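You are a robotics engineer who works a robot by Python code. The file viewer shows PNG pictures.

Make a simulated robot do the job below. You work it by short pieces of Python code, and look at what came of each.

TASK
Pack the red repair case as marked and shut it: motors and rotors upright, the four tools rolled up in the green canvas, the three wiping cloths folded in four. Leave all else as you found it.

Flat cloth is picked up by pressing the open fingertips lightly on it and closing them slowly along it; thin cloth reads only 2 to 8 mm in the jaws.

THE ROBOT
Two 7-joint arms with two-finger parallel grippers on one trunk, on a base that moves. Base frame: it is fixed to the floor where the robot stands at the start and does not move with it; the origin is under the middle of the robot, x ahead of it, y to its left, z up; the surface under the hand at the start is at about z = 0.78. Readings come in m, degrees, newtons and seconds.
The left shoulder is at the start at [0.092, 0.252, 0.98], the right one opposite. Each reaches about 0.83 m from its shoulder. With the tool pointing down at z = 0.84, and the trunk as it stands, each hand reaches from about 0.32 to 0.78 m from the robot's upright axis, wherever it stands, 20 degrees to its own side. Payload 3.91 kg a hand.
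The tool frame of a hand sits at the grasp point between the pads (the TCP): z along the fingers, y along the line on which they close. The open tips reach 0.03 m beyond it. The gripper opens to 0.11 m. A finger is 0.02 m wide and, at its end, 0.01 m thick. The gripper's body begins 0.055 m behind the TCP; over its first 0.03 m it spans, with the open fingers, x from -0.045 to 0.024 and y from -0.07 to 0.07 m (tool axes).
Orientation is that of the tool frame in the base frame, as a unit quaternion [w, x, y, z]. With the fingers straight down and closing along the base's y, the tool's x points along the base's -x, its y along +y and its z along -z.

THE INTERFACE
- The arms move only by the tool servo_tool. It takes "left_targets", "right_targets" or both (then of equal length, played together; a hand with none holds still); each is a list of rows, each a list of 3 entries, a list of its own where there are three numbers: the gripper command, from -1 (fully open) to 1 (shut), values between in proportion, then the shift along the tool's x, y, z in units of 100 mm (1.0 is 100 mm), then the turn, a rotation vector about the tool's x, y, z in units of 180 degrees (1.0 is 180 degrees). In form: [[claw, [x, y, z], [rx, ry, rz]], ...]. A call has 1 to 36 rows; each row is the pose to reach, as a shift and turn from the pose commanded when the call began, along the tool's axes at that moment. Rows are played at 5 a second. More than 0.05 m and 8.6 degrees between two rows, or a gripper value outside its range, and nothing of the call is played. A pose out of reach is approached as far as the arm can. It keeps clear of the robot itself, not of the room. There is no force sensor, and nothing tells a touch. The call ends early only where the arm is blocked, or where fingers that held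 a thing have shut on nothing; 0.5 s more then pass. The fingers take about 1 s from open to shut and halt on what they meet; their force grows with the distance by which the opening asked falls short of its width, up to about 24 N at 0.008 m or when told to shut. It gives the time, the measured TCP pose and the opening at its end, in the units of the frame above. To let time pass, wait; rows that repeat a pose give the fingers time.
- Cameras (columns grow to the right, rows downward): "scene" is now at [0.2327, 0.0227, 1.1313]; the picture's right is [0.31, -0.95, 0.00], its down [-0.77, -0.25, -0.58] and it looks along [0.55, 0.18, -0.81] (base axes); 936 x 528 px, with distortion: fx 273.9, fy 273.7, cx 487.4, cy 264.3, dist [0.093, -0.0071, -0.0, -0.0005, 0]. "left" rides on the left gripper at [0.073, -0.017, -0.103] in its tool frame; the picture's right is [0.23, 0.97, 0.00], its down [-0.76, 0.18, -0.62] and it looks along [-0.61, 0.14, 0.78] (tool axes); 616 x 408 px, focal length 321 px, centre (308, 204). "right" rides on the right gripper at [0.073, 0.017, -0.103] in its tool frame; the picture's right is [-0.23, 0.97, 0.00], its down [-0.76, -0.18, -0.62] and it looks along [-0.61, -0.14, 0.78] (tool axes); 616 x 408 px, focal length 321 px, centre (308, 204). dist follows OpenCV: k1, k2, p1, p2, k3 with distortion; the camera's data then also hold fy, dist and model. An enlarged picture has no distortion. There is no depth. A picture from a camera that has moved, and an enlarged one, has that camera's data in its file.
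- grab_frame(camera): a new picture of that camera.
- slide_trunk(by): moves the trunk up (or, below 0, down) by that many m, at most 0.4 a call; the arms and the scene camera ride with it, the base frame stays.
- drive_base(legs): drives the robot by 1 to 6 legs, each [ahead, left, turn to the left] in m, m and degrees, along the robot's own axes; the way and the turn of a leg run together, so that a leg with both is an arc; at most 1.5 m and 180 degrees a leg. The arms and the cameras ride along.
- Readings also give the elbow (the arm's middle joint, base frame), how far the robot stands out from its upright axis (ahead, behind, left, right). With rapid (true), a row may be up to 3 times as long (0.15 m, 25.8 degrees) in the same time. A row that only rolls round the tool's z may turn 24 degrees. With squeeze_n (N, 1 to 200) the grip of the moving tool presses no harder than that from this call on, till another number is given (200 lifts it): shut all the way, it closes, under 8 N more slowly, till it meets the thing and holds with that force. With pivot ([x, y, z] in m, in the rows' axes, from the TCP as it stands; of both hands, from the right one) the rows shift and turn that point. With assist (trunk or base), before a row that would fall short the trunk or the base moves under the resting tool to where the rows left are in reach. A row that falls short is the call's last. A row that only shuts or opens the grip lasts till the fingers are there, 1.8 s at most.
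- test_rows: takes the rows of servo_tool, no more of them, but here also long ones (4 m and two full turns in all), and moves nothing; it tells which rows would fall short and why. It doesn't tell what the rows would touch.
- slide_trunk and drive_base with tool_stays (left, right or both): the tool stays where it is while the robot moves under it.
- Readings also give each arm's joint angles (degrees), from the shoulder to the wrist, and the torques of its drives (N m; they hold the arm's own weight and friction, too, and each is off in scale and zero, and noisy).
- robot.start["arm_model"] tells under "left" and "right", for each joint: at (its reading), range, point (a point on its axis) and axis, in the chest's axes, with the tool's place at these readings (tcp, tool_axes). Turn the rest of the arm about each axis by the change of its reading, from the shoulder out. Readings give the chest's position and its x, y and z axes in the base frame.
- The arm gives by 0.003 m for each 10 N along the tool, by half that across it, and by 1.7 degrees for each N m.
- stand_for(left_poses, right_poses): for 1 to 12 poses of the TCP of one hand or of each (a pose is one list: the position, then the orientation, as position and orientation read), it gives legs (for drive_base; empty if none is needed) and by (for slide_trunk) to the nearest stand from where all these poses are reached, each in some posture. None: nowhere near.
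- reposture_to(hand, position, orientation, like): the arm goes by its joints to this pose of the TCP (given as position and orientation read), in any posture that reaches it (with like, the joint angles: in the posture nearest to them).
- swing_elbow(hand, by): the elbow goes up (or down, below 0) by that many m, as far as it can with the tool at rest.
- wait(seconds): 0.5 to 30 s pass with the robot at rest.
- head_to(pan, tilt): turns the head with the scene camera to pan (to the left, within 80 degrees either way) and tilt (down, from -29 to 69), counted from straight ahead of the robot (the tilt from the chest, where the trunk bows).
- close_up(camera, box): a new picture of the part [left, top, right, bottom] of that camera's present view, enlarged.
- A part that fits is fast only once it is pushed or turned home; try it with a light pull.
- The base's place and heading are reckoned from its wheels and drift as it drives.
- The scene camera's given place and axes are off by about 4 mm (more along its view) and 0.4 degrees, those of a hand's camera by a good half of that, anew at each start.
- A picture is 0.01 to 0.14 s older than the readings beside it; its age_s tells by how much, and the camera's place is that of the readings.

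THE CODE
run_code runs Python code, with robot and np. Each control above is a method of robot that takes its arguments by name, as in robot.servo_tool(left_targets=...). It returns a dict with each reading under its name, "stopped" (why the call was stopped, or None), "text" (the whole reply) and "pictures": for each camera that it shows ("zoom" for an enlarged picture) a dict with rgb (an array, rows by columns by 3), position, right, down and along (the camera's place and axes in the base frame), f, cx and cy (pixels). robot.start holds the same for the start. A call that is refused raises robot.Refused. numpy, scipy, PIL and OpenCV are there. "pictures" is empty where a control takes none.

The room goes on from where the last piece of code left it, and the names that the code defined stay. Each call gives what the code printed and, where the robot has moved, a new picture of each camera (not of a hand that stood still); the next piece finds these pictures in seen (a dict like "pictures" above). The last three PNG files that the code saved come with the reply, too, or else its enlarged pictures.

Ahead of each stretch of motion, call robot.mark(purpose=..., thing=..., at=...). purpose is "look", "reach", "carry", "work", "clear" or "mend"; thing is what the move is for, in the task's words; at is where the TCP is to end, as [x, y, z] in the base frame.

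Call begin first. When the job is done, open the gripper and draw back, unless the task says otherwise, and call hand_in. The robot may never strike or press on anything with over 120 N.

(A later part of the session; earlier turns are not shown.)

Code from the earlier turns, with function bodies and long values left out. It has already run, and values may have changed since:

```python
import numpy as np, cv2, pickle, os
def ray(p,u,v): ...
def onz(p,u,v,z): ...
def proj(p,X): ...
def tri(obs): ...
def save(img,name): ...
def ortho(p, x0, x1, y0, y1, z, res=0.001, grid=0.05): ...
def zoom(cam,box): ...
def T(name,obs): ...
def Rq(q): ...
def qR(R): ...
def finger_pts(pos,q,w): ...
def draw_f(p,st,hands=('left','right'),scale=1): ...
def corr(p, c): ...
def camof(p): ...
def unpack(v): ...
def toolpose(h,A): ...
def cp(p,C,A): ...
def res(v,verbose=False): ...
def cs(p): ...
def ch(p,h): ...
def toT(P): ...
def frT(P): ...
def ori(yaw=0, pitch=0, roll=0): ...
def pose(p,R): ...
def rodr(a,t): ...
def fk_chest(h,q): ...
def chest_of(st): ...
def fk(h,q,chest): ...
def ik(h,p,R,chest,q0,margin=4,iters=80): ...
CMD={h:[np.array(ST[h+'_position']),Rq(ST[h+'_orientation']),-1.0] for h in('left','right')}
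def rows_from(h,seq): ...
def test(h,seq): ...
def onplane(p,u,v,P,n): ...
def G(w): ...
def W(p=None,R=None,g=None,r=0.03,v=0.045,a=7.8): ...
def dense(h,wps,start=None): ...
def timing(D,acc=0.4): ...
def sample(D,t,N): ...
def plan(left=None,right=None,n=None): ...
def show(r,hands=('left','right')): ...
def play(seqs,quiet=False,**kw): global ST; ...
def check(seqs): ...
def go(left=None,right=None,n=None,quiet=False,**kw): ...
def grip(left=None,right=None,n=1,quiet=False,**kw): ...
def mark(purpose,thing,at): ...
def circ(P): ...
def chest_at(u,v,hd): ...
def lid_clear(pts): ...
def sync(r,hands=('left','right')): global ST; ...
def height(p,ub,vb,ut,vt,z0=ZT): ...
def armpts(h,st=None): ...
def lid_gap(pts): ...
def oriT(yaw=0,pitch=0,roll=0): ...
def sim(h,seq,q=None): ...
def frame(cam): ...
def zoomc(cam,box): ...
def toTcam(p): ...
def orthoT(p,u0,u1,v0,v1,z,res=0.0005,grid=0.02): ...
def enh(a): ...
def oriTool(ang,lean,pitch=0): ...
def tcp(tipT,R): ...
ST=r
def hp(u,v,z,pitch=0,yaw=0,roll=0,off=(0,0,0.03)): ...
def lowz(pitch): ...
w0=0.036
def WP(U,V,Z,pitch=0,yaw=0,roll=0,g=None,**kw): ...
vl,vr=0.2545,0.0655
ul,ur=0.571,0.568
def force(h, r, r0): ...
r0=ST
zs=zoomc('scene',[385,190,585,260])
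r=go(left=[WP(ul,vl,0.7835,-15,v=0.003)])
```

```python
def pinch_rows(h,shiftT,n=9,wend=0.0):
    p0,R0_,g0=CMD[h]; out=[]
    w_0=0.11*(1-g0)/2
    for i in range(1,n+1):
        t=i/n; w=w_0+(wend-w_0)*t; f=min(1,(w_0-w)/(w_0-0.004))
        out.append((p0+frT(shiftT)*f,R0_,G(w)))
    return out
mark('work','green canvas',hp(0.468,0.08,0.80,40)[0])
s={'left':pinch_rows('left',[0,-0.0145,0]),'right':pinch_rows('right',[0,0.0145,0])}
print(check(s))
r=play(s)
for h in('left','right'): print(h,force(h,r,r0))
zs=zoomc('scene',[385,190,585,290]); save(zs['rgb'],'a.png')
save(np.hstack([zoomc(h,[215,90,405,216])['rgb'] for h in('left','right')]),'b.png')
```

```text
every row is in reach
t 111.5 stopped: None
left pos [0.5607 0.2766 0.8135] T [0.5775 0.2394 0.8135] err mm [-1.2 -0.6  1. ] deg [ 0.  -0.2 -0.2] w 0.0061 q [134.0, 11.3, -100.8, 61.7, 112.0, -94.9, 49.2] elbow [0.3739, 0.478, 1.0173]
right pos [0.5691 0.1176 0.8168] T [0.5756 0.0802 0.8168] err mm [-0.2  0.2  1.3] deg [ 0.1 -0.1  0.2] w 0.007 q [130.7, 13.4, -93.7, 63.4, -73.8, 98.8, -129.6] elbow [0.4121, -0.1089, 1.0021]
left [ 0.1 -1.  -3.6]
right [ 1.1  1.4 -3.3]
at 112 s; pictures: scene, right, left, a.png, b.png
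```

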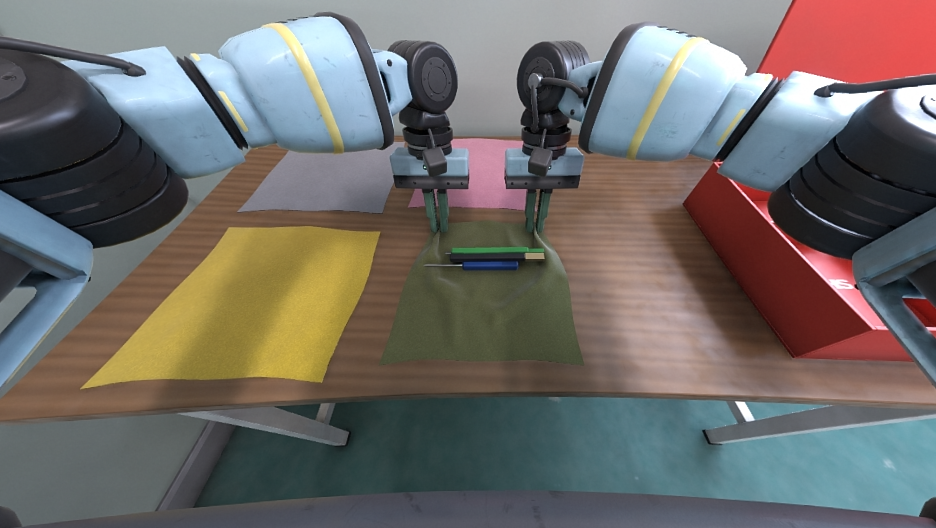

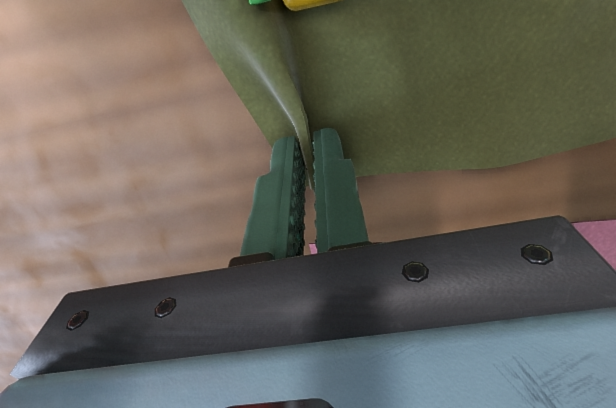

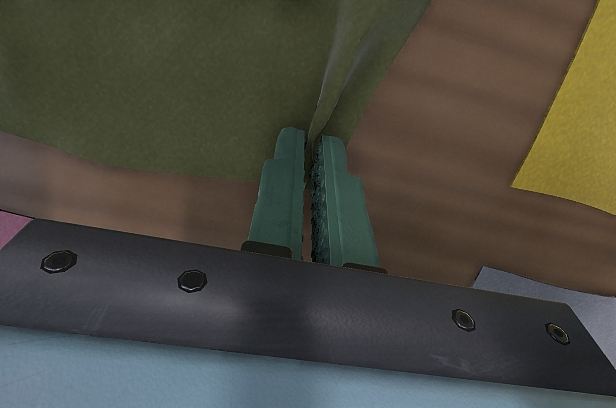

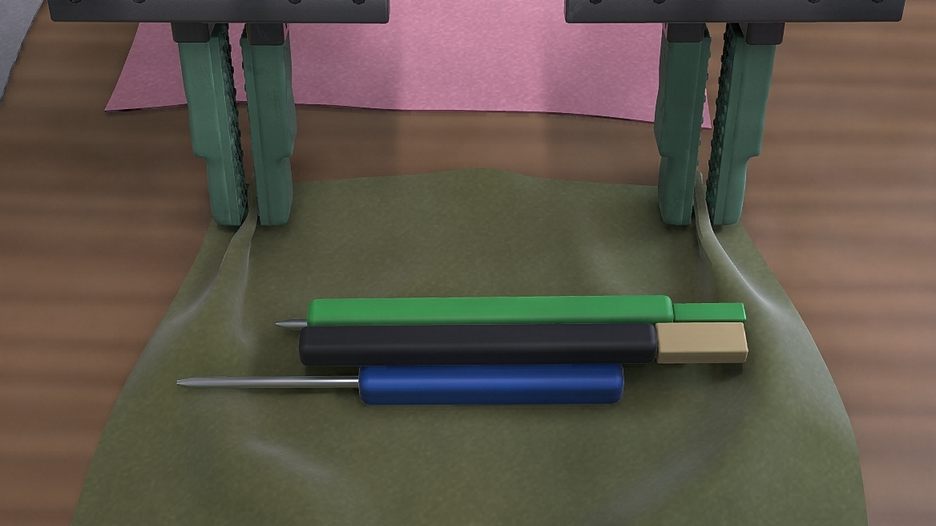

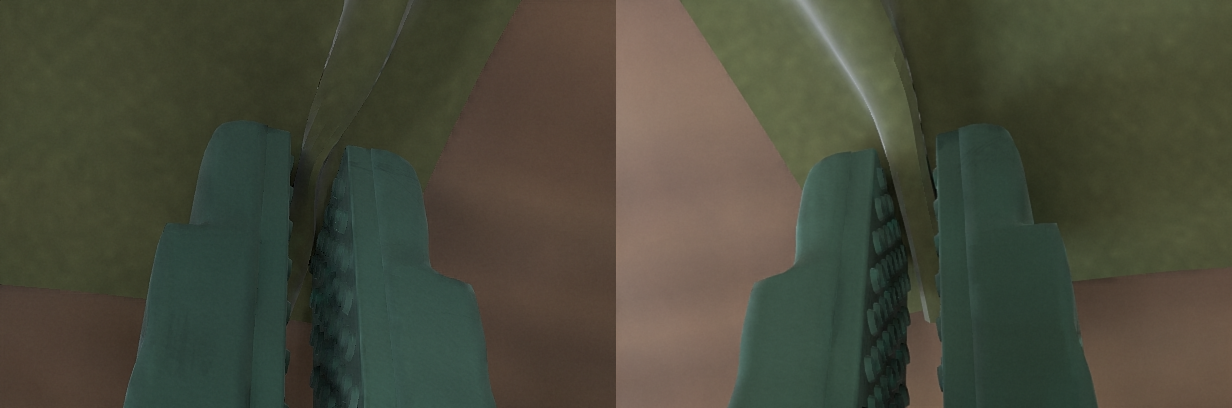

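```python
DZ={'left':-0.002,'right':0.001}; DU={'left':0.002,'right':0.0}
def both(path,vl,vr,**kw):
    return {h:[WP(U+DU[h],vv,Z+DZ[h],pt,**kw) for U,Z,pt in path] for h,vv in(('left',vl),('right',vr))}
vl2,vr2=0.240,0.080
r=go(**both([(0.565,0.803,-8),(0.548,0.826,8),(0.522,0.838,22),(0.495,0.832,35)],vl2,vr2,r=0.012,v=0.015,a=6))
zs=zoomc('scene',[385,190,585,290]); save(zs['rgb'],'a.png')
```

```text
t 114.0 stopped: None
left pos [0.4624 0.2705 0.8549] T [0.4791 0.2398 0.8549] err mm [-0.7 -0.3  0.3] deg [-0.3  0.1 -0.1] w 0.0061 q [150.8, 26.0, -108.1, 125.8, 68.1, -77.4, 103.9] elbow [0.327, 0.5591, 1.098]
right pos [0.4713 0.1109 0.8581] T [0.4775 0.0799 0.8581] err mm [-0.3 -0.1  0.5] deg [-0.1  0.1 -0.1] w 0.007 q [143.9, 29.3, -100.6, 126.9, -114.1, 84.5, -79.7] elbow [0.381, -0.2, 1.0641]
at 114 s; pictures: scene, right, left, a.png
```

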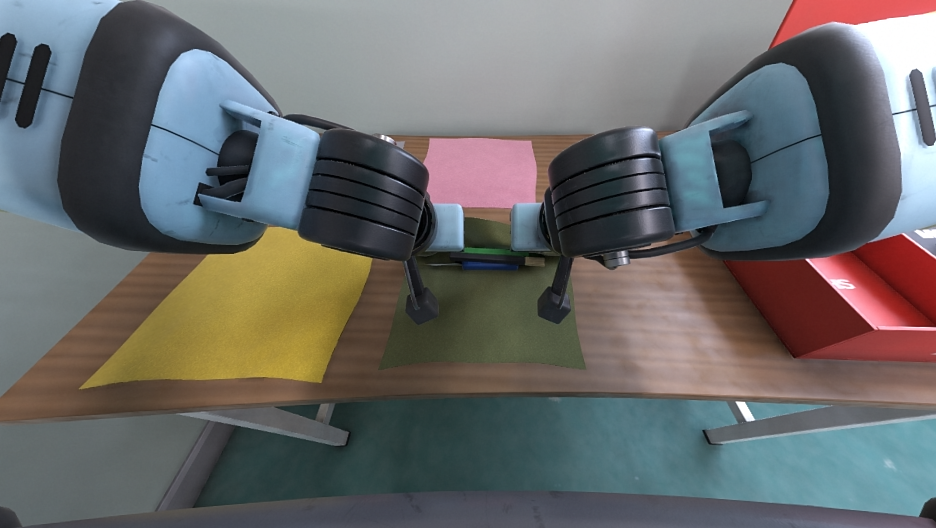

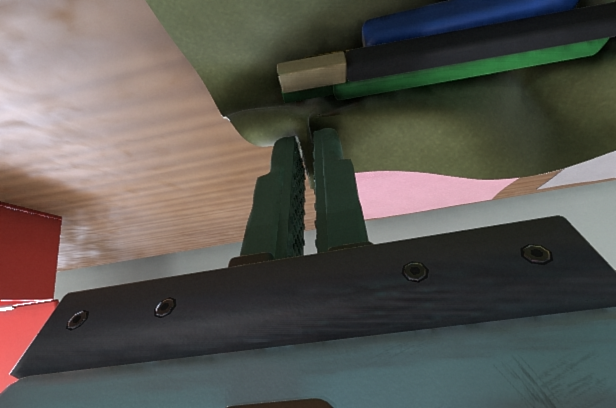

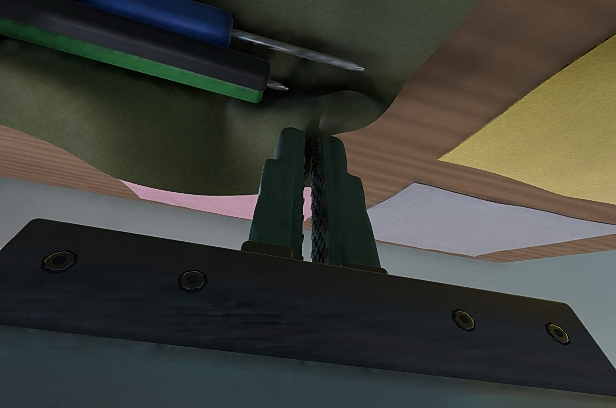

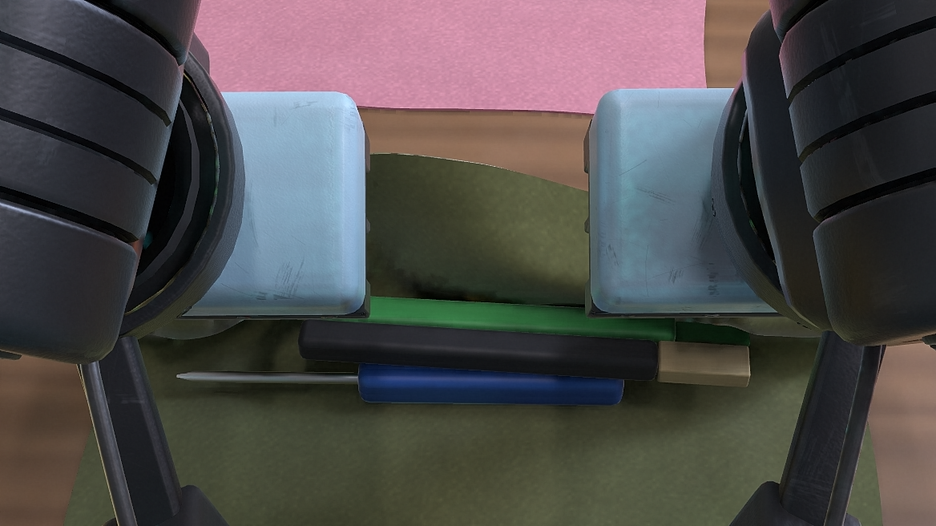

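```python
pl_,pr_=frame('left'),frame('right')
zl=zoomc('left',[0,20,420,298]); zr=zoomc('right',[196,20,616,298])
br=lambda a,k=1.8: np.clip(255*(a/255.)**(1/k),0,255)
save(np.hstack([br(zl['rgb']),br(zr['rgb'])]),'a.png')
def epi(p,u,v,others,ts):
    o,d=ray(p,u,v)
    for t in ts:
        X=o+d*(t-o[2])/d[2]; print(np.round(toT(X),3),[np.round(proj(q,X)[0]) for q in others])
for u,v in [(400,154),(500,167),(580,189)]:
    epi(zs,u,v,[pl_,pr_],[0.82,0.83,0.84,0.85,0.86]); print()
```

```text
[0.562 0.188 0.82 ] [array([212., 164.]), array([493., 144.])]
[0.552 0.187 0.83 ] [array([205., 172.]), array([504., 151.])]
[0.541 0.186 0.84 ] [array([196., 182.]), array([515., 159.])]
[0.53  0.185 0.85 ] [array([187., 192.]), array([529., 169.])]
[0.519 0.184 0.86 ] [array([176., 205.]), array([545., 180.])]

[0.556 0.152 0.82 ] [array([150., 148.]), array([437., 150.])]
[0.545 0.152 0.83 ] [array([141., 156.]), array([445., 158.])]
[0.534 0.153 0.84 ] [array([129., 165.]), array([455., 166.])]
[0.524 0.153 0.85 ] [array([116., 176.]), array([466., 177.])]
[0.513 0.153 0.86 ] [array([100., 188.]), array([479., 188.])]

[0.544 0.124 0.82 ] [array([ 93., 129.]), array([394., 152.])]
[0.534 0.126 0.83 ] [array([ 80., 137.]), array([400., 159.])]
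[0.524 0.127 0.84 ] [array([ 65., 146.]), array([408., 168.])]
[0.514 0.128 0.85 ] [array([ 47., 156.]), array([418., 179.])]
[0.503 0.129 0.86 ] [array([ 26., 169.]), array([428., 191.])]
at 114 s; pictures: a.png
```

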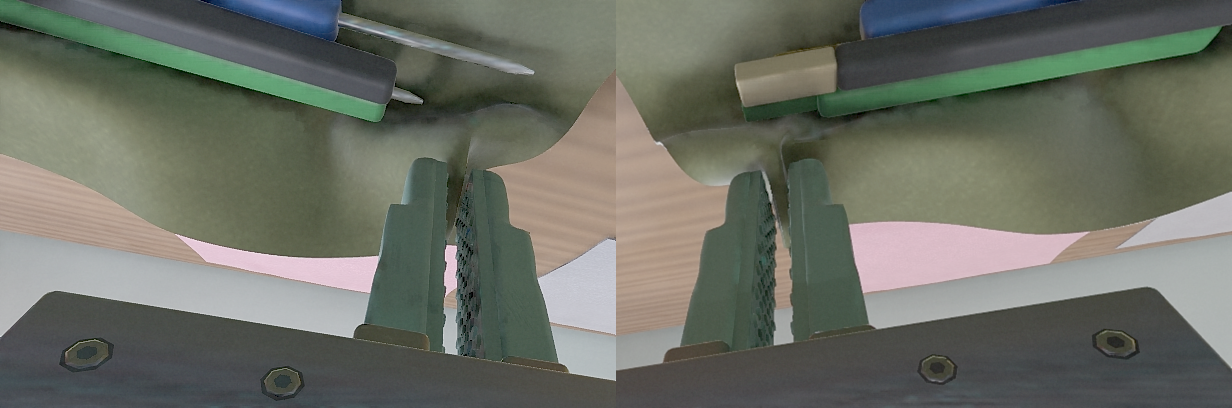

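```python
s=plan(**both([(0.486,0.829,48),(0.474,0.822,60)],0.2445,0.0755,r=0.01,v=0.008,a=5)); print(check(s))
r=go(**both([(0.486,0.829,48),(0.474,0.822,60)],0.2445,0.0755,r=0.01,v=0.008,a=5))
zs=zoomc('scene',[385,190,585,290]); save(zs['rgb'],'a.png')
zl=zoomc('left',[0,0,420,278]); zr=zoomc('right',[196,0,616,278]); save(np.hstack([br(zl['rgb']),br(zr['rgb'])]),'b.png')
```

```text
every row is in reach
t 116.1 stopped: None
left pos [0.432  0.2728 0.8354] T [0.4489 0.244  0.8354] err mm [-1.1 -0.5  0.4] deg [-0.2 -0.  -0.3] w 0.0061 q [147.3, 18.2, -118.9, 140.0, 35.5, -96.2, 128.9] elbow [0.3501, 0.52, 1.0811]
right pos [0.4414 0.1046 0.838 ] T [0.4473 0.0756 0.838 ] err mm [-0.7  0.   0. ] deg [ 0.1 -0.1  0. ] w 0.007 q [140.0, 23.6, -112.7, 141.5, -148.1, 101.0, -58.7] elbow [0.3961, -0.1701, 1.0419]
at 116 s; pictures: scene, right, left, a.png, b.png
```

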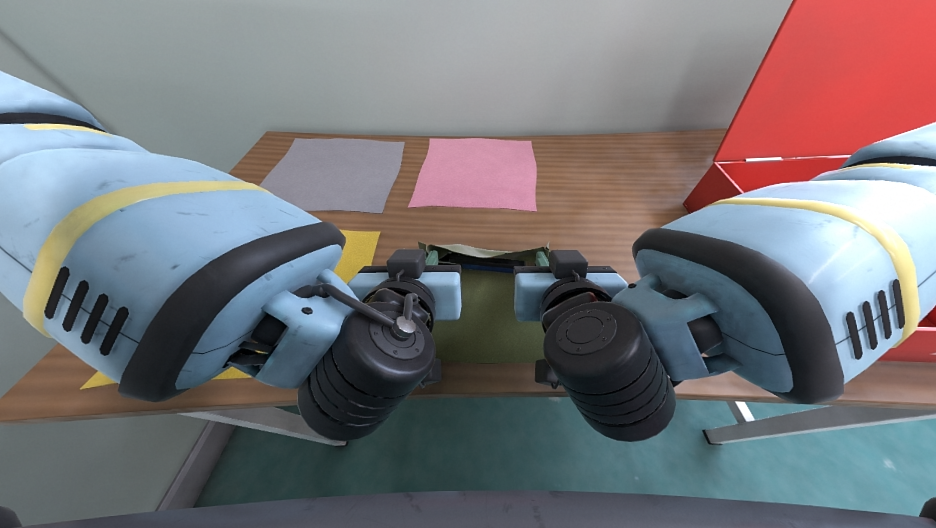

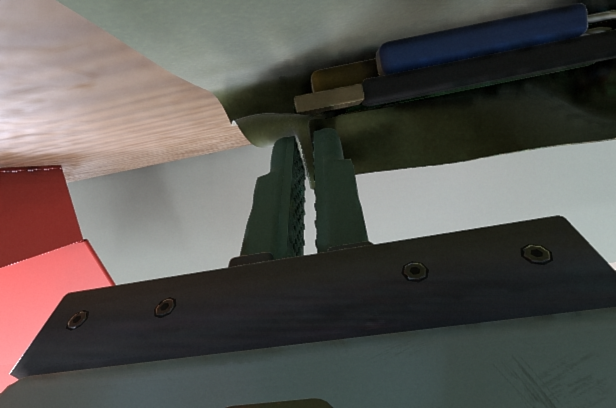

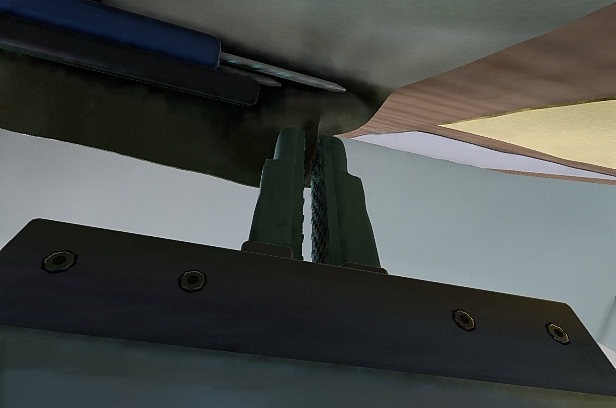

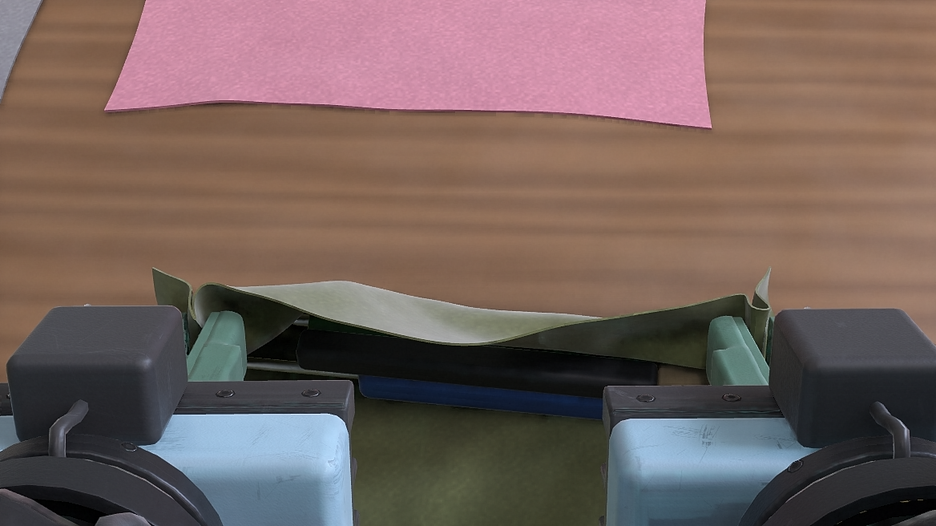

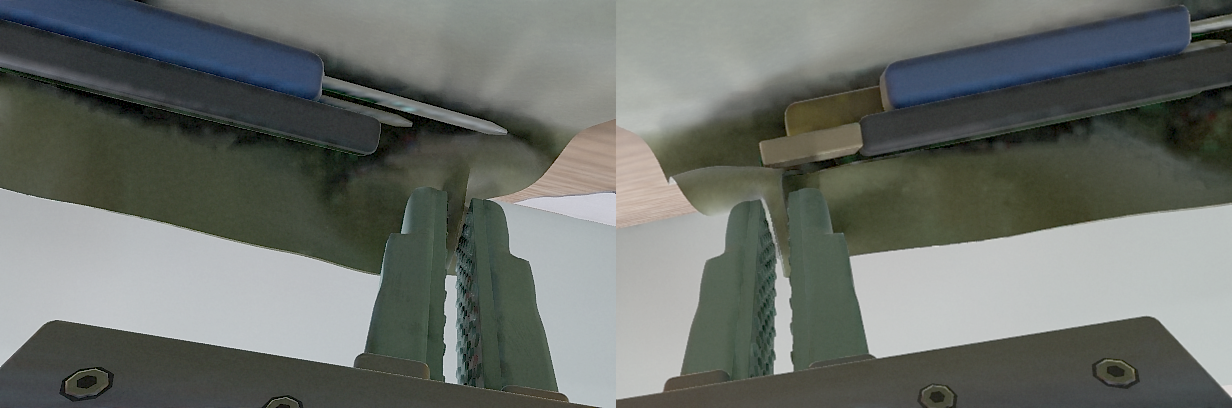

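```python
def TT(name,obs):
    X,e=tri(obs); print(name,toT(X),np.round(e,4)); return toT(X)
TT('blue root',[(zl,323,83),(zr,574,27)])
TT('black butt',[(zl,378,137),(zs,300,348)])
TT('brush tip near top',[(zr,146,165),(zs,745,372)])
for n,p,u,v,z in [('blue butt',zr,268,88,0.792),('blue tip',zl,505,131,0.790),('blue root',zl,323,83,0.790),('yel butt',zr,172,120,0.792),('brush',zr,146,153,0.805),('black butt',zl,378,137,0.802)]: print(n,toT(onz(p,u,v,z)))
epi(zs,460,343,[frame('left'),frame('right')],[0.81,0.82,0.83,0.84])
epi(zs,330,281,[],[0.80,0.81,0.82])
```

```text
blue root [0.4782 0.1991 0.7904] [0.0022 0.0022]
black butt [0.4916 0.2183 0.7979] [0.002 0.002]
brush tip near top [0.4767 0.0726 0.8036] [0.0005 0.0005]
blue butt [0.4662 0.112  0.792 ]
blue tip [0.4743 0.2543 0.79  ]
blue root [0.47   0.2007 0.79  ]
yel butt [0.4771 0.083  0.792 ]
brush [0.4477 0.0765 0.805 ]
black butt [0.4623 0.2186 0.802 ]
[0.484 0.166 0.81 ] [array([139.,  93.]), array([502.,  83.])]
[0.476 0.166 0.82 ] [array([128., 114.]), array([513., 103.])]
[0.468 0.166 0.83 ] [array([116., 136.]), array([525., 124.])]
[0.46  0.166 0.84 ] [array([102., 162.]), array([539., 148.])]
[0.521 0.212 0.8  ] []
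[0.512 0.21  0.81 ] []
[0.503 0.209 0.82 ] []
at 116 s; pictures: none, as the robot has not moved
```

```python
L=both([(0.465,0.818,56),(0.453,0.812,50)],0.2445,0.0755,r=0.01,v=0.006,a=4)['left']
R_=both([(0.468,0.820,56),(0.460,0.815,50)],0.2445,0.0755,r=0.01,v=0.006,a=4)['right']
r=go(left=L,right=R_)
zs=zoomc('scene',[385,210,585,310]); save(zs['rgb'],'a.png')
zl=zoomc('left',[0,0,420,278]); zr=zoomc('right',[196,0,616,278]); save(np.hstack([br(zl['rgb']),br(zr['rgb'])]),'b.png')
```

```text
t 117.3 stopped: None
left pos [0.4149 0.2721 0.8295] T [0.4318 0.2445 0.8295] err mm [-0.3 -0.1  0.2] deg [-0.1  0.2 -0.3] w 0.0061 q [147.6, 20.6, -114.5, 140.3, 46.4, -90.8, 125.3] elbow [0.344, 0.5321, 1.0838]
right pos [0.4303 0.1036 0.8354] T [0.4361 0.0753 0.8354] err mm [-0.9 -0.2  0.1] deg [-0.   0.   0.2] w 0.007 q [140.4, 25.9, -107.4, 140.8, -135.9, 95.9, -62.5] elbow [0.3921, -0.1819, 1.0461]
at 118 s; pictures: scene, right, left, a.png, b.png
```

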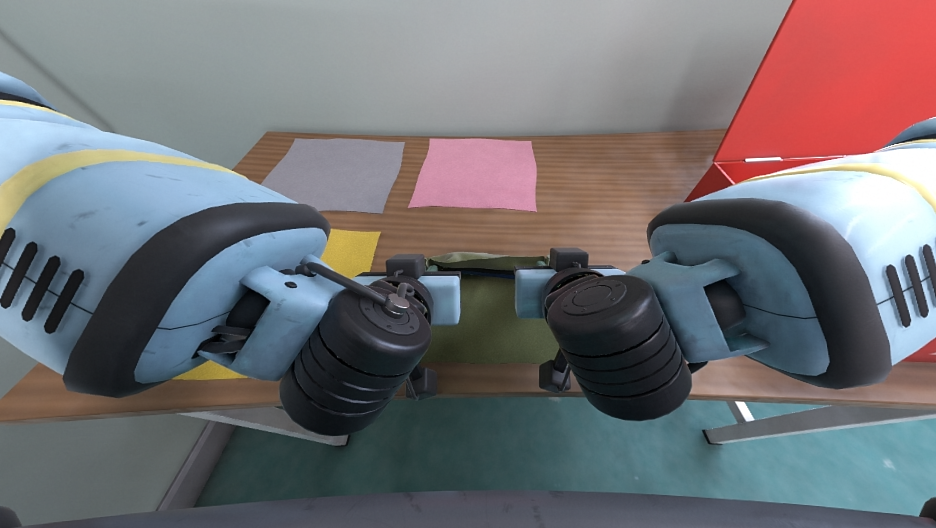

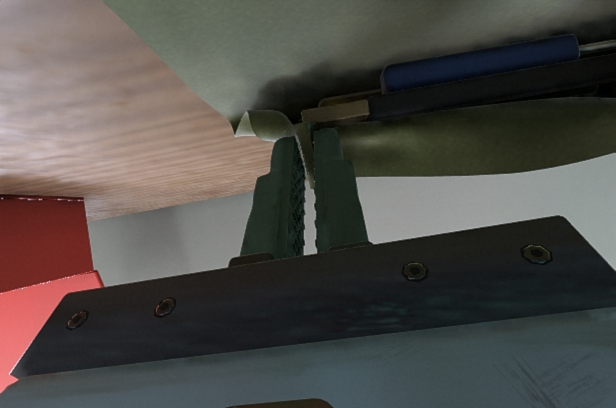

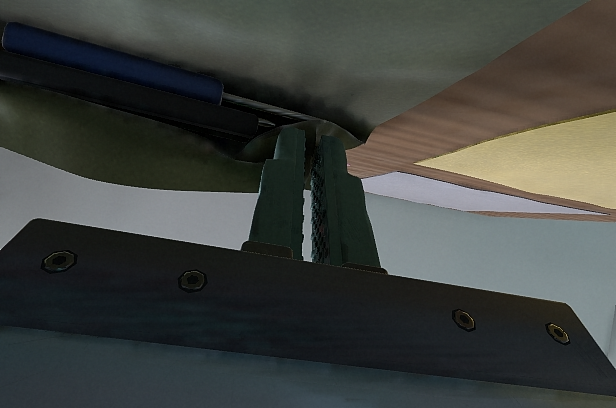

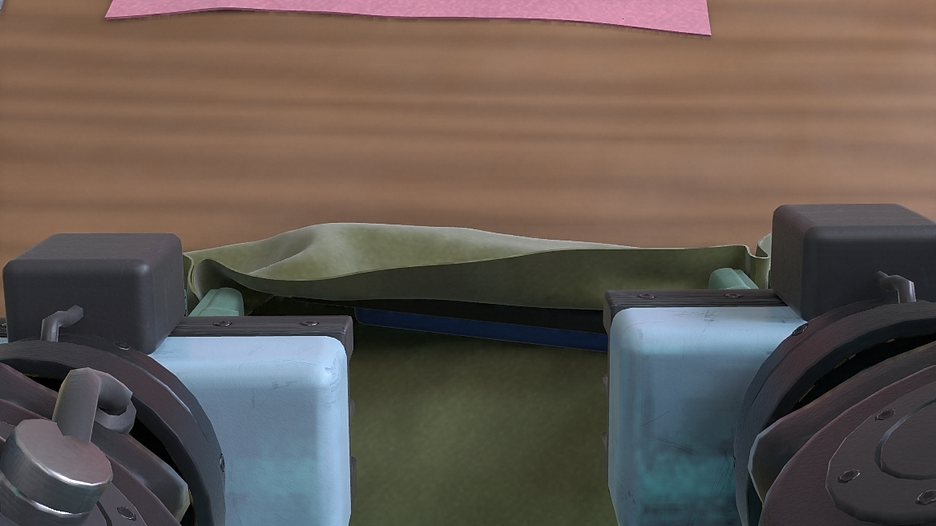

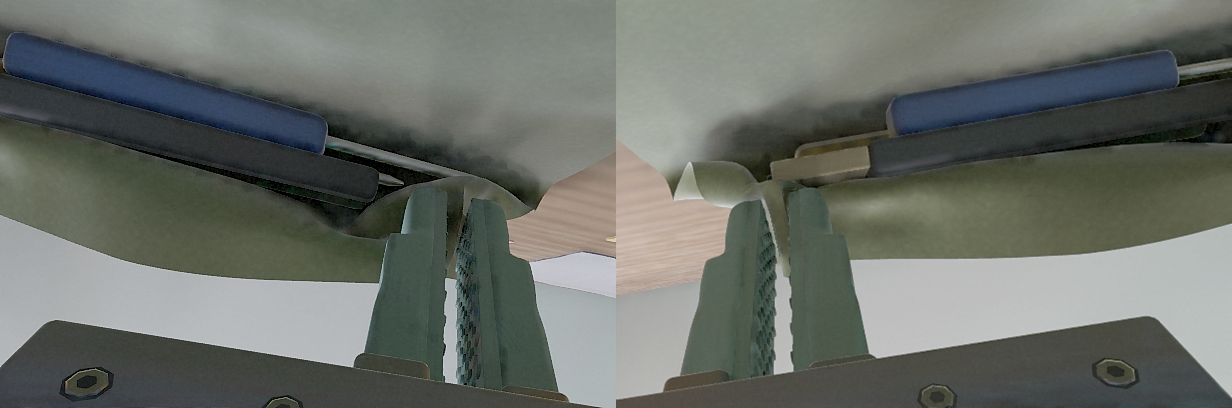

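```python
mark('clear','green canvas',hp(0.41,0.04,0.84,25)[0])
r=go(left=[WP(0.452,0.256,0.810,50,g=G(0.03),r=0.003,v=0.003),WP(0.435,0.268,0.813,42,g=G(0.036),r=0.01,v=0.01),WP(0.41,0.29,0.845,25,v=0.02)],
     right=[WP(0.457,0.064,0.816,50,g=G(0.03),r=0.003,v=0.003),WP(0.438,0.052,0.817,42,g=G(0.036),r=0.01,v=0.01),WP(0.41,0.035,0.845,25,v=0.02)])
zs=zoomc('scene',[385,210,585,310]); save(zs['rgb'],'a.png')
```

```text
t 120.3 stopped: None
left pos [0.3772 0.3143 0.8726] T [0.3969 0.289  0.8726] err mm [-0.4 -1.   0.4] deg [-0.2  0.  -0.1] w 0.0352 q [152.2, 37.0, -100.5, 139.0, 82.5, -82.9, 102.4] elbow [0.293, 0.614, 1.0971]
right pos [0.3936 0.0605 0.8722] T [0.3967 0.0347 0.8722] err mm [-0.6 -0.3  0. ] deg [ 0.3 -0.1  0.3] w 0.035 q [146.3, 38.9, -94.8, 139.6, -99.2, 87.6, -79.1] elbow [0.3529, -0.2511, 1.071]
at 120 s; pictures: scene, right, left, a.png
```

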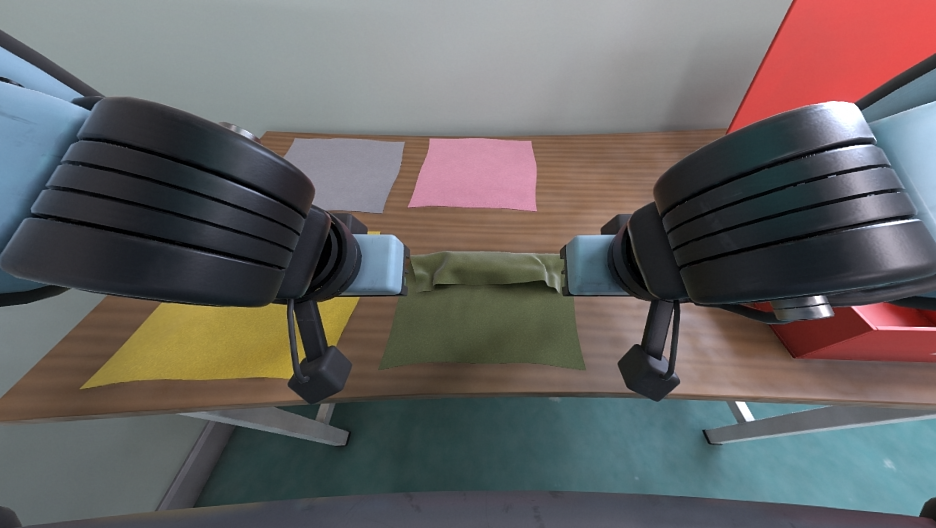

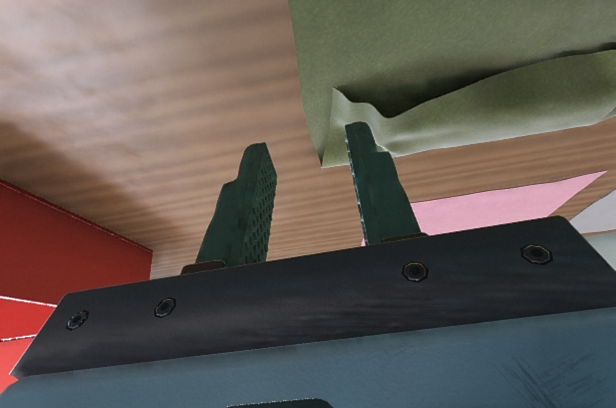

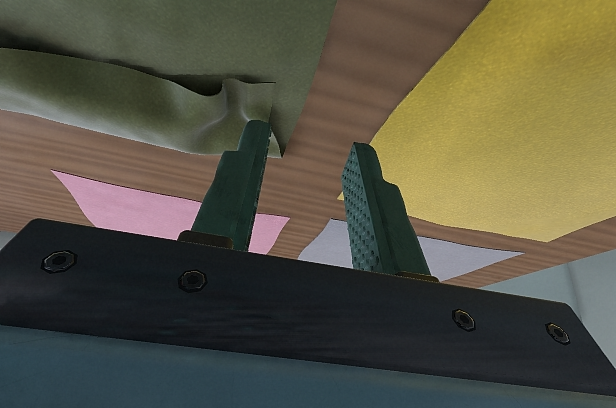

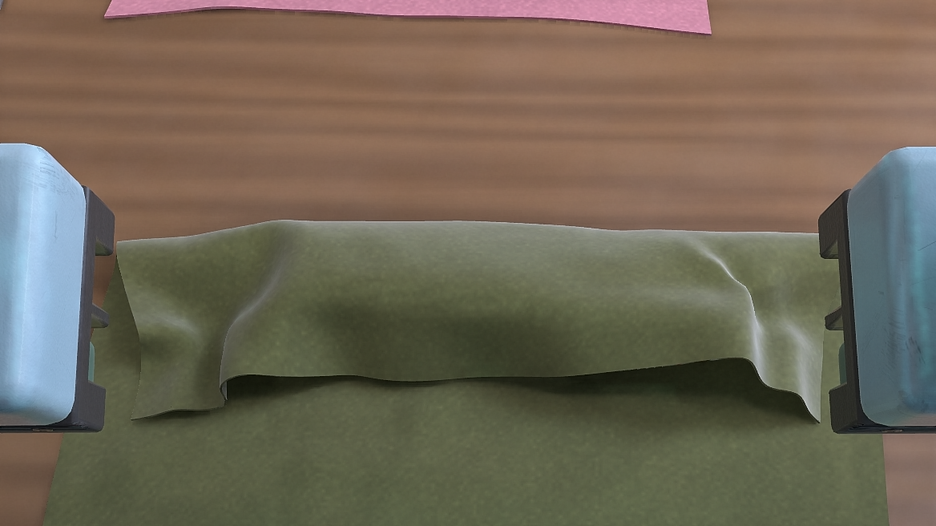

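```python
Sx=frame('scene'); zs=zoomc('scene',[360,235,610,385])
save(orthoT(zs,0.30,0.54,0.0,0.32,0.785,res=0.0004),'b.png')
vl,vr=0.262,0.068
mark('reach','green canvas',hp(0.342,vr,0.788,15)[0])
r=go(left=[WP(0.35,vl+0.005,0.83,17,g=G(0.036),r=0.02),WP(0.342,vl,0.803,15,v=0.02)],right=[WP(0.35,vr-0.005,0.83,17,g=G(0.036),r=0.02),WP(0.342,vr,0.803,15,v=0.02)])
save(np.hstack([orthoT(frame(h),0.28,0.44,v0,v0+0.16,0.784,res=0.0003) for h,v0 in(('left',0.18),('right',-0.02))]),'a.png')
```

```text
t 121.8 stopped: None
left pos [0.315  0.2825 0.8327] T [0.3328 0.2614 0.8327] err mm [-1.4 -0.7  0.7] deg [0.2 0.2 0.1] w 0.0352 q [148.1, 28.8, -100.3, 142.4, 87.8, -81.3, 113.3] elbow [0.324, 0.574, 1.0869]
right pos [0.3283 0.0896 0.8323] T [0.3334 0.068  0.8323] err mm [-0.8 -0.1  0.3] deg [-0.  -0.1  0.1] w 0.035 q [142.6, 29.7, -95.6, 142.6, -93.8, 86.3, -67.2] elbow [0.3809, -0.202, 1.0602]
at 122 s; pictures: scene, right, left, b.png, a.png
```

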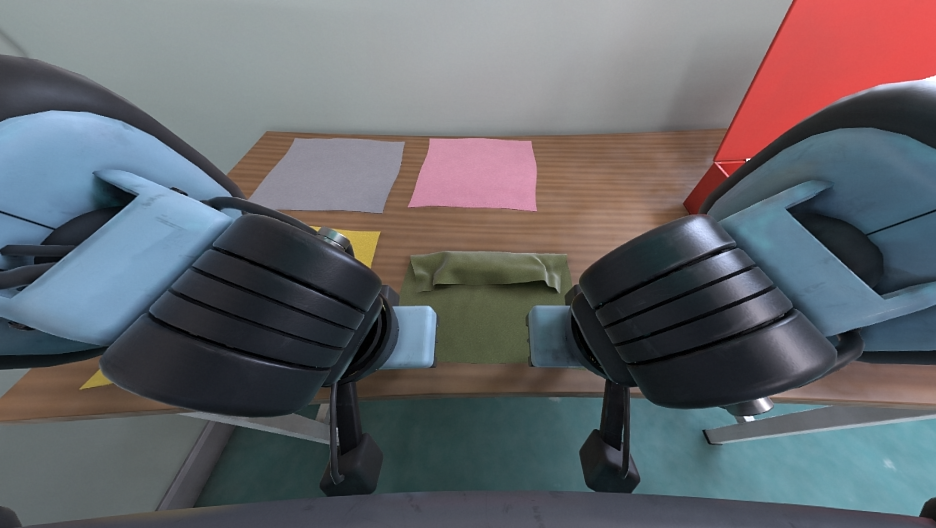

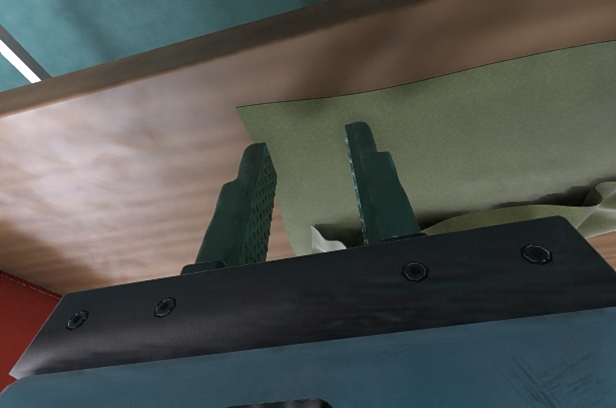

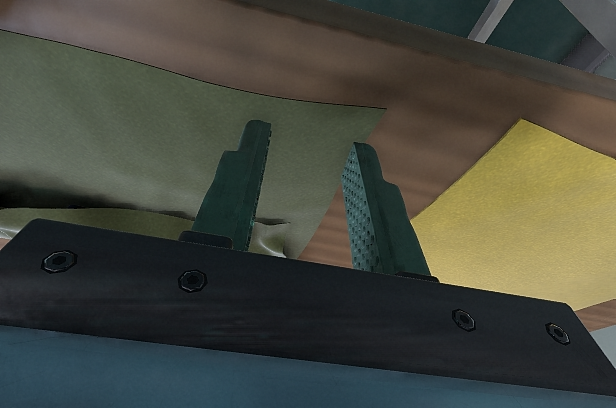

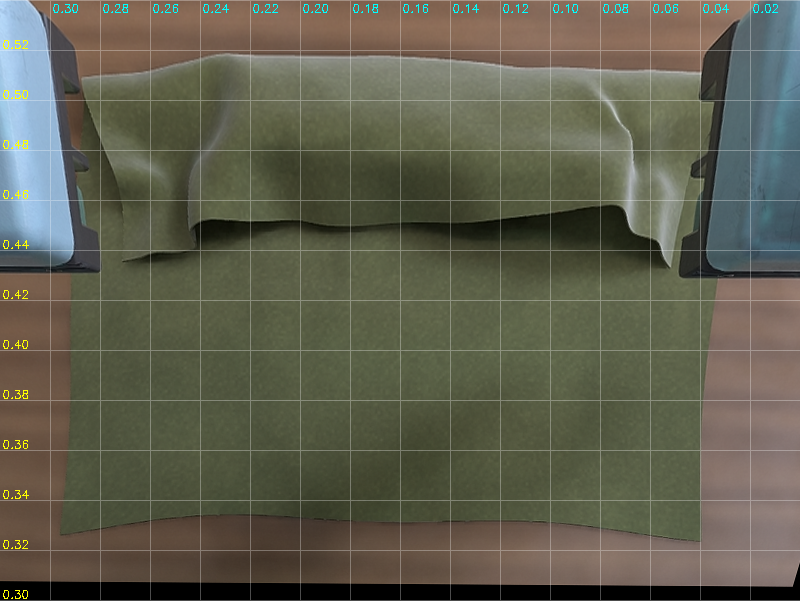

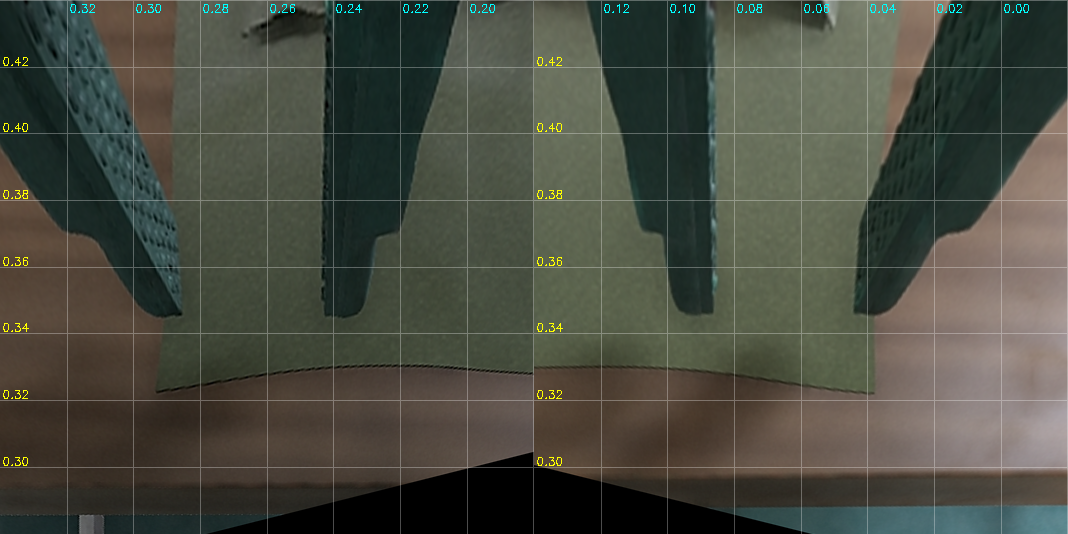

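```python
vl,vr=0.263,0.067; r0=ST
r=go(left=[WP(0.3445,vl,0.793,15,r=0.003,v=0.01),WP(0.3445,vl,0.7845,15,v=0.004)],right=[WP(0.344,vr,0.794,15,r=0.003,v=0.01),WP(0.344,vr,0.7865,15,v=0.004)])
for h in('left','right'): print(h,force(h,r,r0))
```

```text
t 123.0 stopped: None
left pos [0.3185 0.2837 0.8137] T [0.3363 0.2623 0.8137] err mm [-0.4 -0.7  0.2] deg [0.1 0.1 0.1] w 0.0352 q [145.9, 28.7, -102.6, 142.4, 83.8, -80.8, 113.9] elbow [0.3291, 0.5728, 1.073]
right pos [0.3308 0.0882 0.8154] T [0.3358 0.0664 0.8154] err mm [-0.3 -0.6 -0.1] deg [ 0.1 -0.1  0.1] w 0.035 q [141.8, 29.7, -98.5, 142.7, -97.0, 84.8, -66.8] elbow [0.3829, -0.2021, 1.053]
left [-1.8 -0.7  1.5]
right [-1.5  0.8  1.2]
at 123 s; pictures: scene, right, left
```

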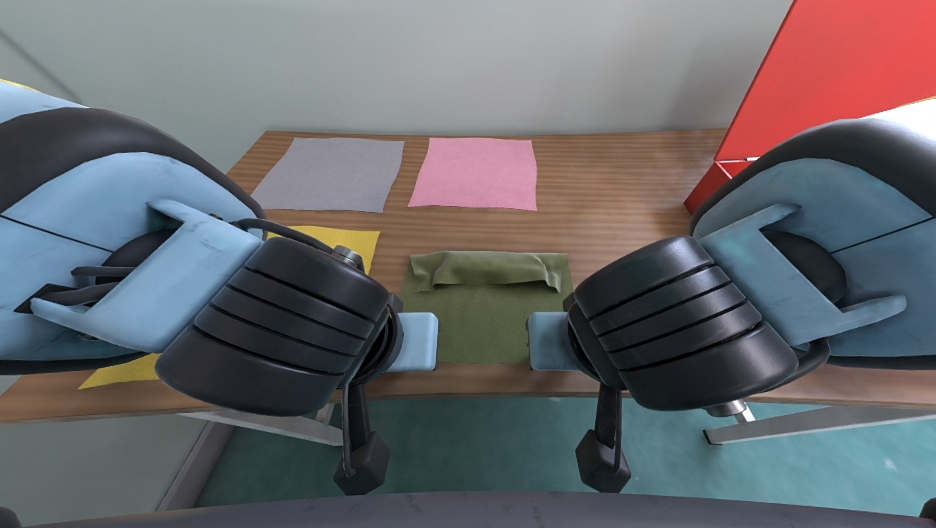

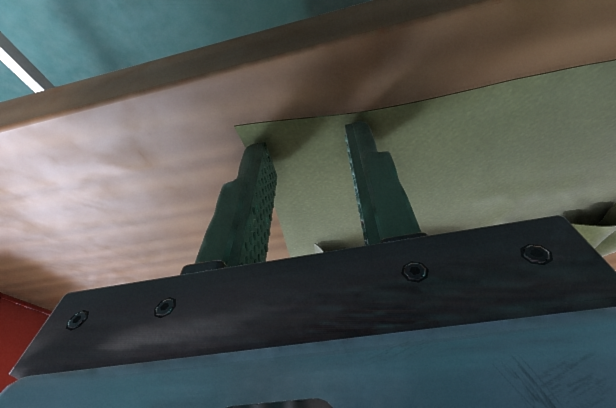

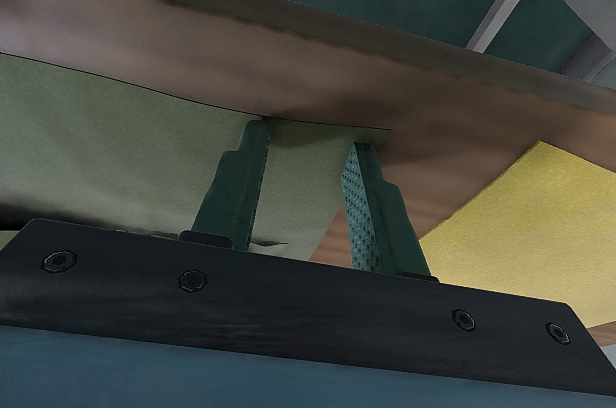

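```python
def press(hands,ref,F=3.0,step=0.002,maxn=4):
    # lower until the drives show about F newtons
    r=ST
    for i in range(maxn):
        s={}
        for h in hands:
            f=-force(h,r,ref)[2]
            if f<F-1.0:
                d=step if f<0.8 else (F-f)*0.0004+0.0002
                s[h]=[(CMD[h][0]-[0,0,d],CMD[h][1],CMD[h][2])]
        if not s: break
        r=play(s,quiet=True)
    for h in hands: print(h,'F',force(h,r,ref),'err z',round((r[h+'_position'][2]-CMD[h][0][2])*1000,1),'cmd tip',toT(CMD[h][0]+CMD[h][1].apply([0,0,0.03])))
    return r
r0=ST
r=press(['left','right'],r0,step=0.0025)
```

```text
left F [-0.7  0.8 -3.7] err z 1.9 cmd tip [0.3445 0.263  0.782 ]
right F [-0.9  1.2 -4.7] err z 1.8 cmd tip [0.344 0.067 0.784]
at 123 s; pictures: scene
```

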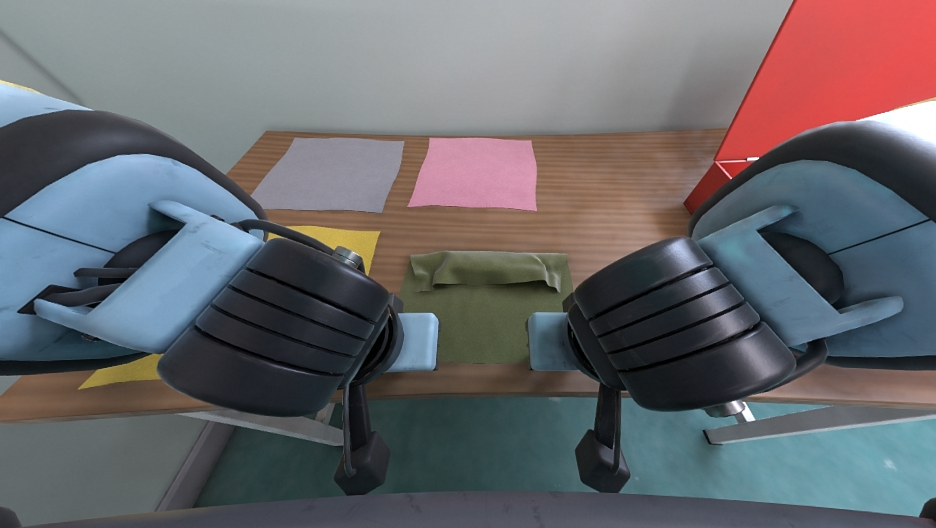

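```python
mark('work','green canvas',hp(0.535,0.08,0.80,-40)[0])
s={'left':pinch_rows('left',[0,-0.0145,0]),'right':pinch_rows('right',[0,0.0145,0])}
r=play(s)
assert 0.003<r['left_gripper_width']<0.012 and 0.003<r['right_gripper_width']<0.012
DU={'left':0.0,'right':0.0}; DZ={'left':-0.002,'right':0.0}
r=go(**both([(0.349,0.81,12),(0.376,0.85,5),(0.42,0.88,-6),(0.47,0.884,-22),(0.51,0.858,-35)],0.251,0.079,r=0.02,v=0.022,a=6))
zs=zoomc('scene',[385,200,585,310]); save(zs['rgb'],'a.png')
```

```text
t 125.9 stopped: None
left pos [0.3187 0.269  0.8128] T [0.3356 0.2476 0.8128] err mm [-1.1 -0.9  1.8] deg [-0.2 -0.2 -0.2] w 0.0021 q [145.2, 25.7, -101.9, 141.1, 83.4, -80.9, 115.4] elbow [0.3371, 0.5578, 1.0719]
right pos [0.3299 0.1031 0.8146] T [0.3359 0.0814 0.8146] err mm [-0.3 -0.2  1.6] deg [-0.   0.1 -0. ] w 0.0019 q [141.2, 26.5, -98.0, 140.8, -96.8, 85.2, -65.4] elbow [0.3891, -0.1841, 1.052]
Traceback (most recent call last):
  File "code66", line 5, in <module>
    assert 0.003<r['left_gripper_width']<0.012 and 0.003<r['right_gripper_width']<0.012
           ^^^^^^^^^^^^^^^^^^^^^^^^^^^^^^^^^^^^^^^^^^^^^^^^^^^^^^^^^^^^^^^^^^^^^^^^^^^^
AssertionError
at 126 s; pictures: scene, right, left
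```

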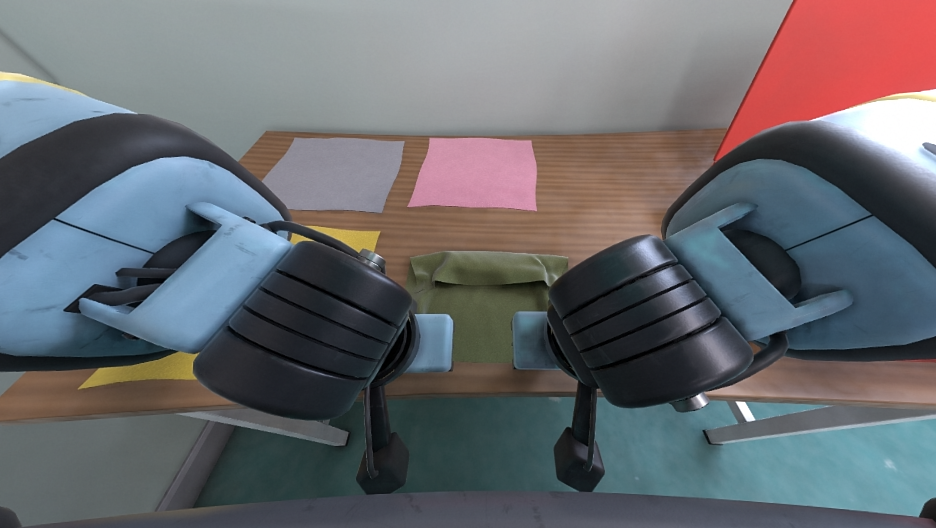

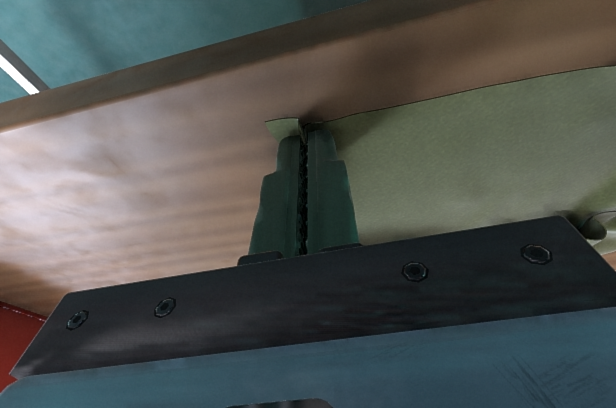

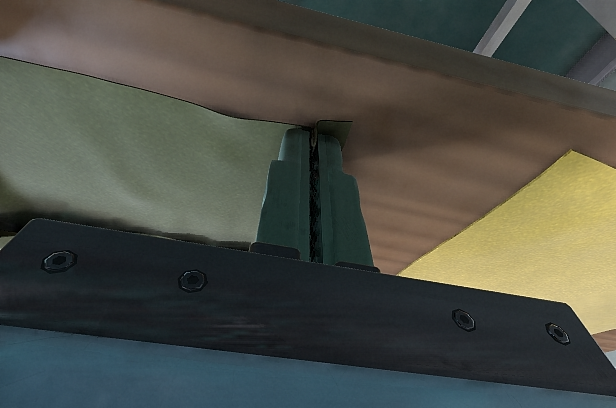

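```python
DU={'left':0.0,'right':0.0}; DZ={'left':-0.002,'right':0.0}
r=go(**both([(0.349,0.81,12),(0.376,0.85,5),(0.42,0.88,-6),(0.47,0.884,-22),(0.51,0.858,-35)],0.250,0.080,r=0.02,v=0.022,a=6))
zs=zoomc('scene',[385,200,585,310]); save(zs['rgb'],'a.png')
```

```text
t 129.0 stopped: None
left pos [0.5089 0.2819 0.8819] T [0.5262 0.2481 0.8819] err mm [-0.9 -2.   1.3] deg [-0.7 -0.1  0.2] w 0.0021 q [137.5, 11.1, -100.2, 58.4, 130.2, -111.7, 51.2] elbow [0.371, 0.477, 1.037]
right pos [0.52   0.1156 0.8848] T [0.5264 0.0814 0.8848] err mm [-0.9  1.4  2.2] deg [ 0.8  0.2 -0.1] w 0.0021 q [139.1, 10.8, -102.9, 58.2, -47.5, 110.9, -130.0] elbow [0.4069, -0.0949, 1.0451]
at 129 s; pictures: scene, right, left, a.png
```

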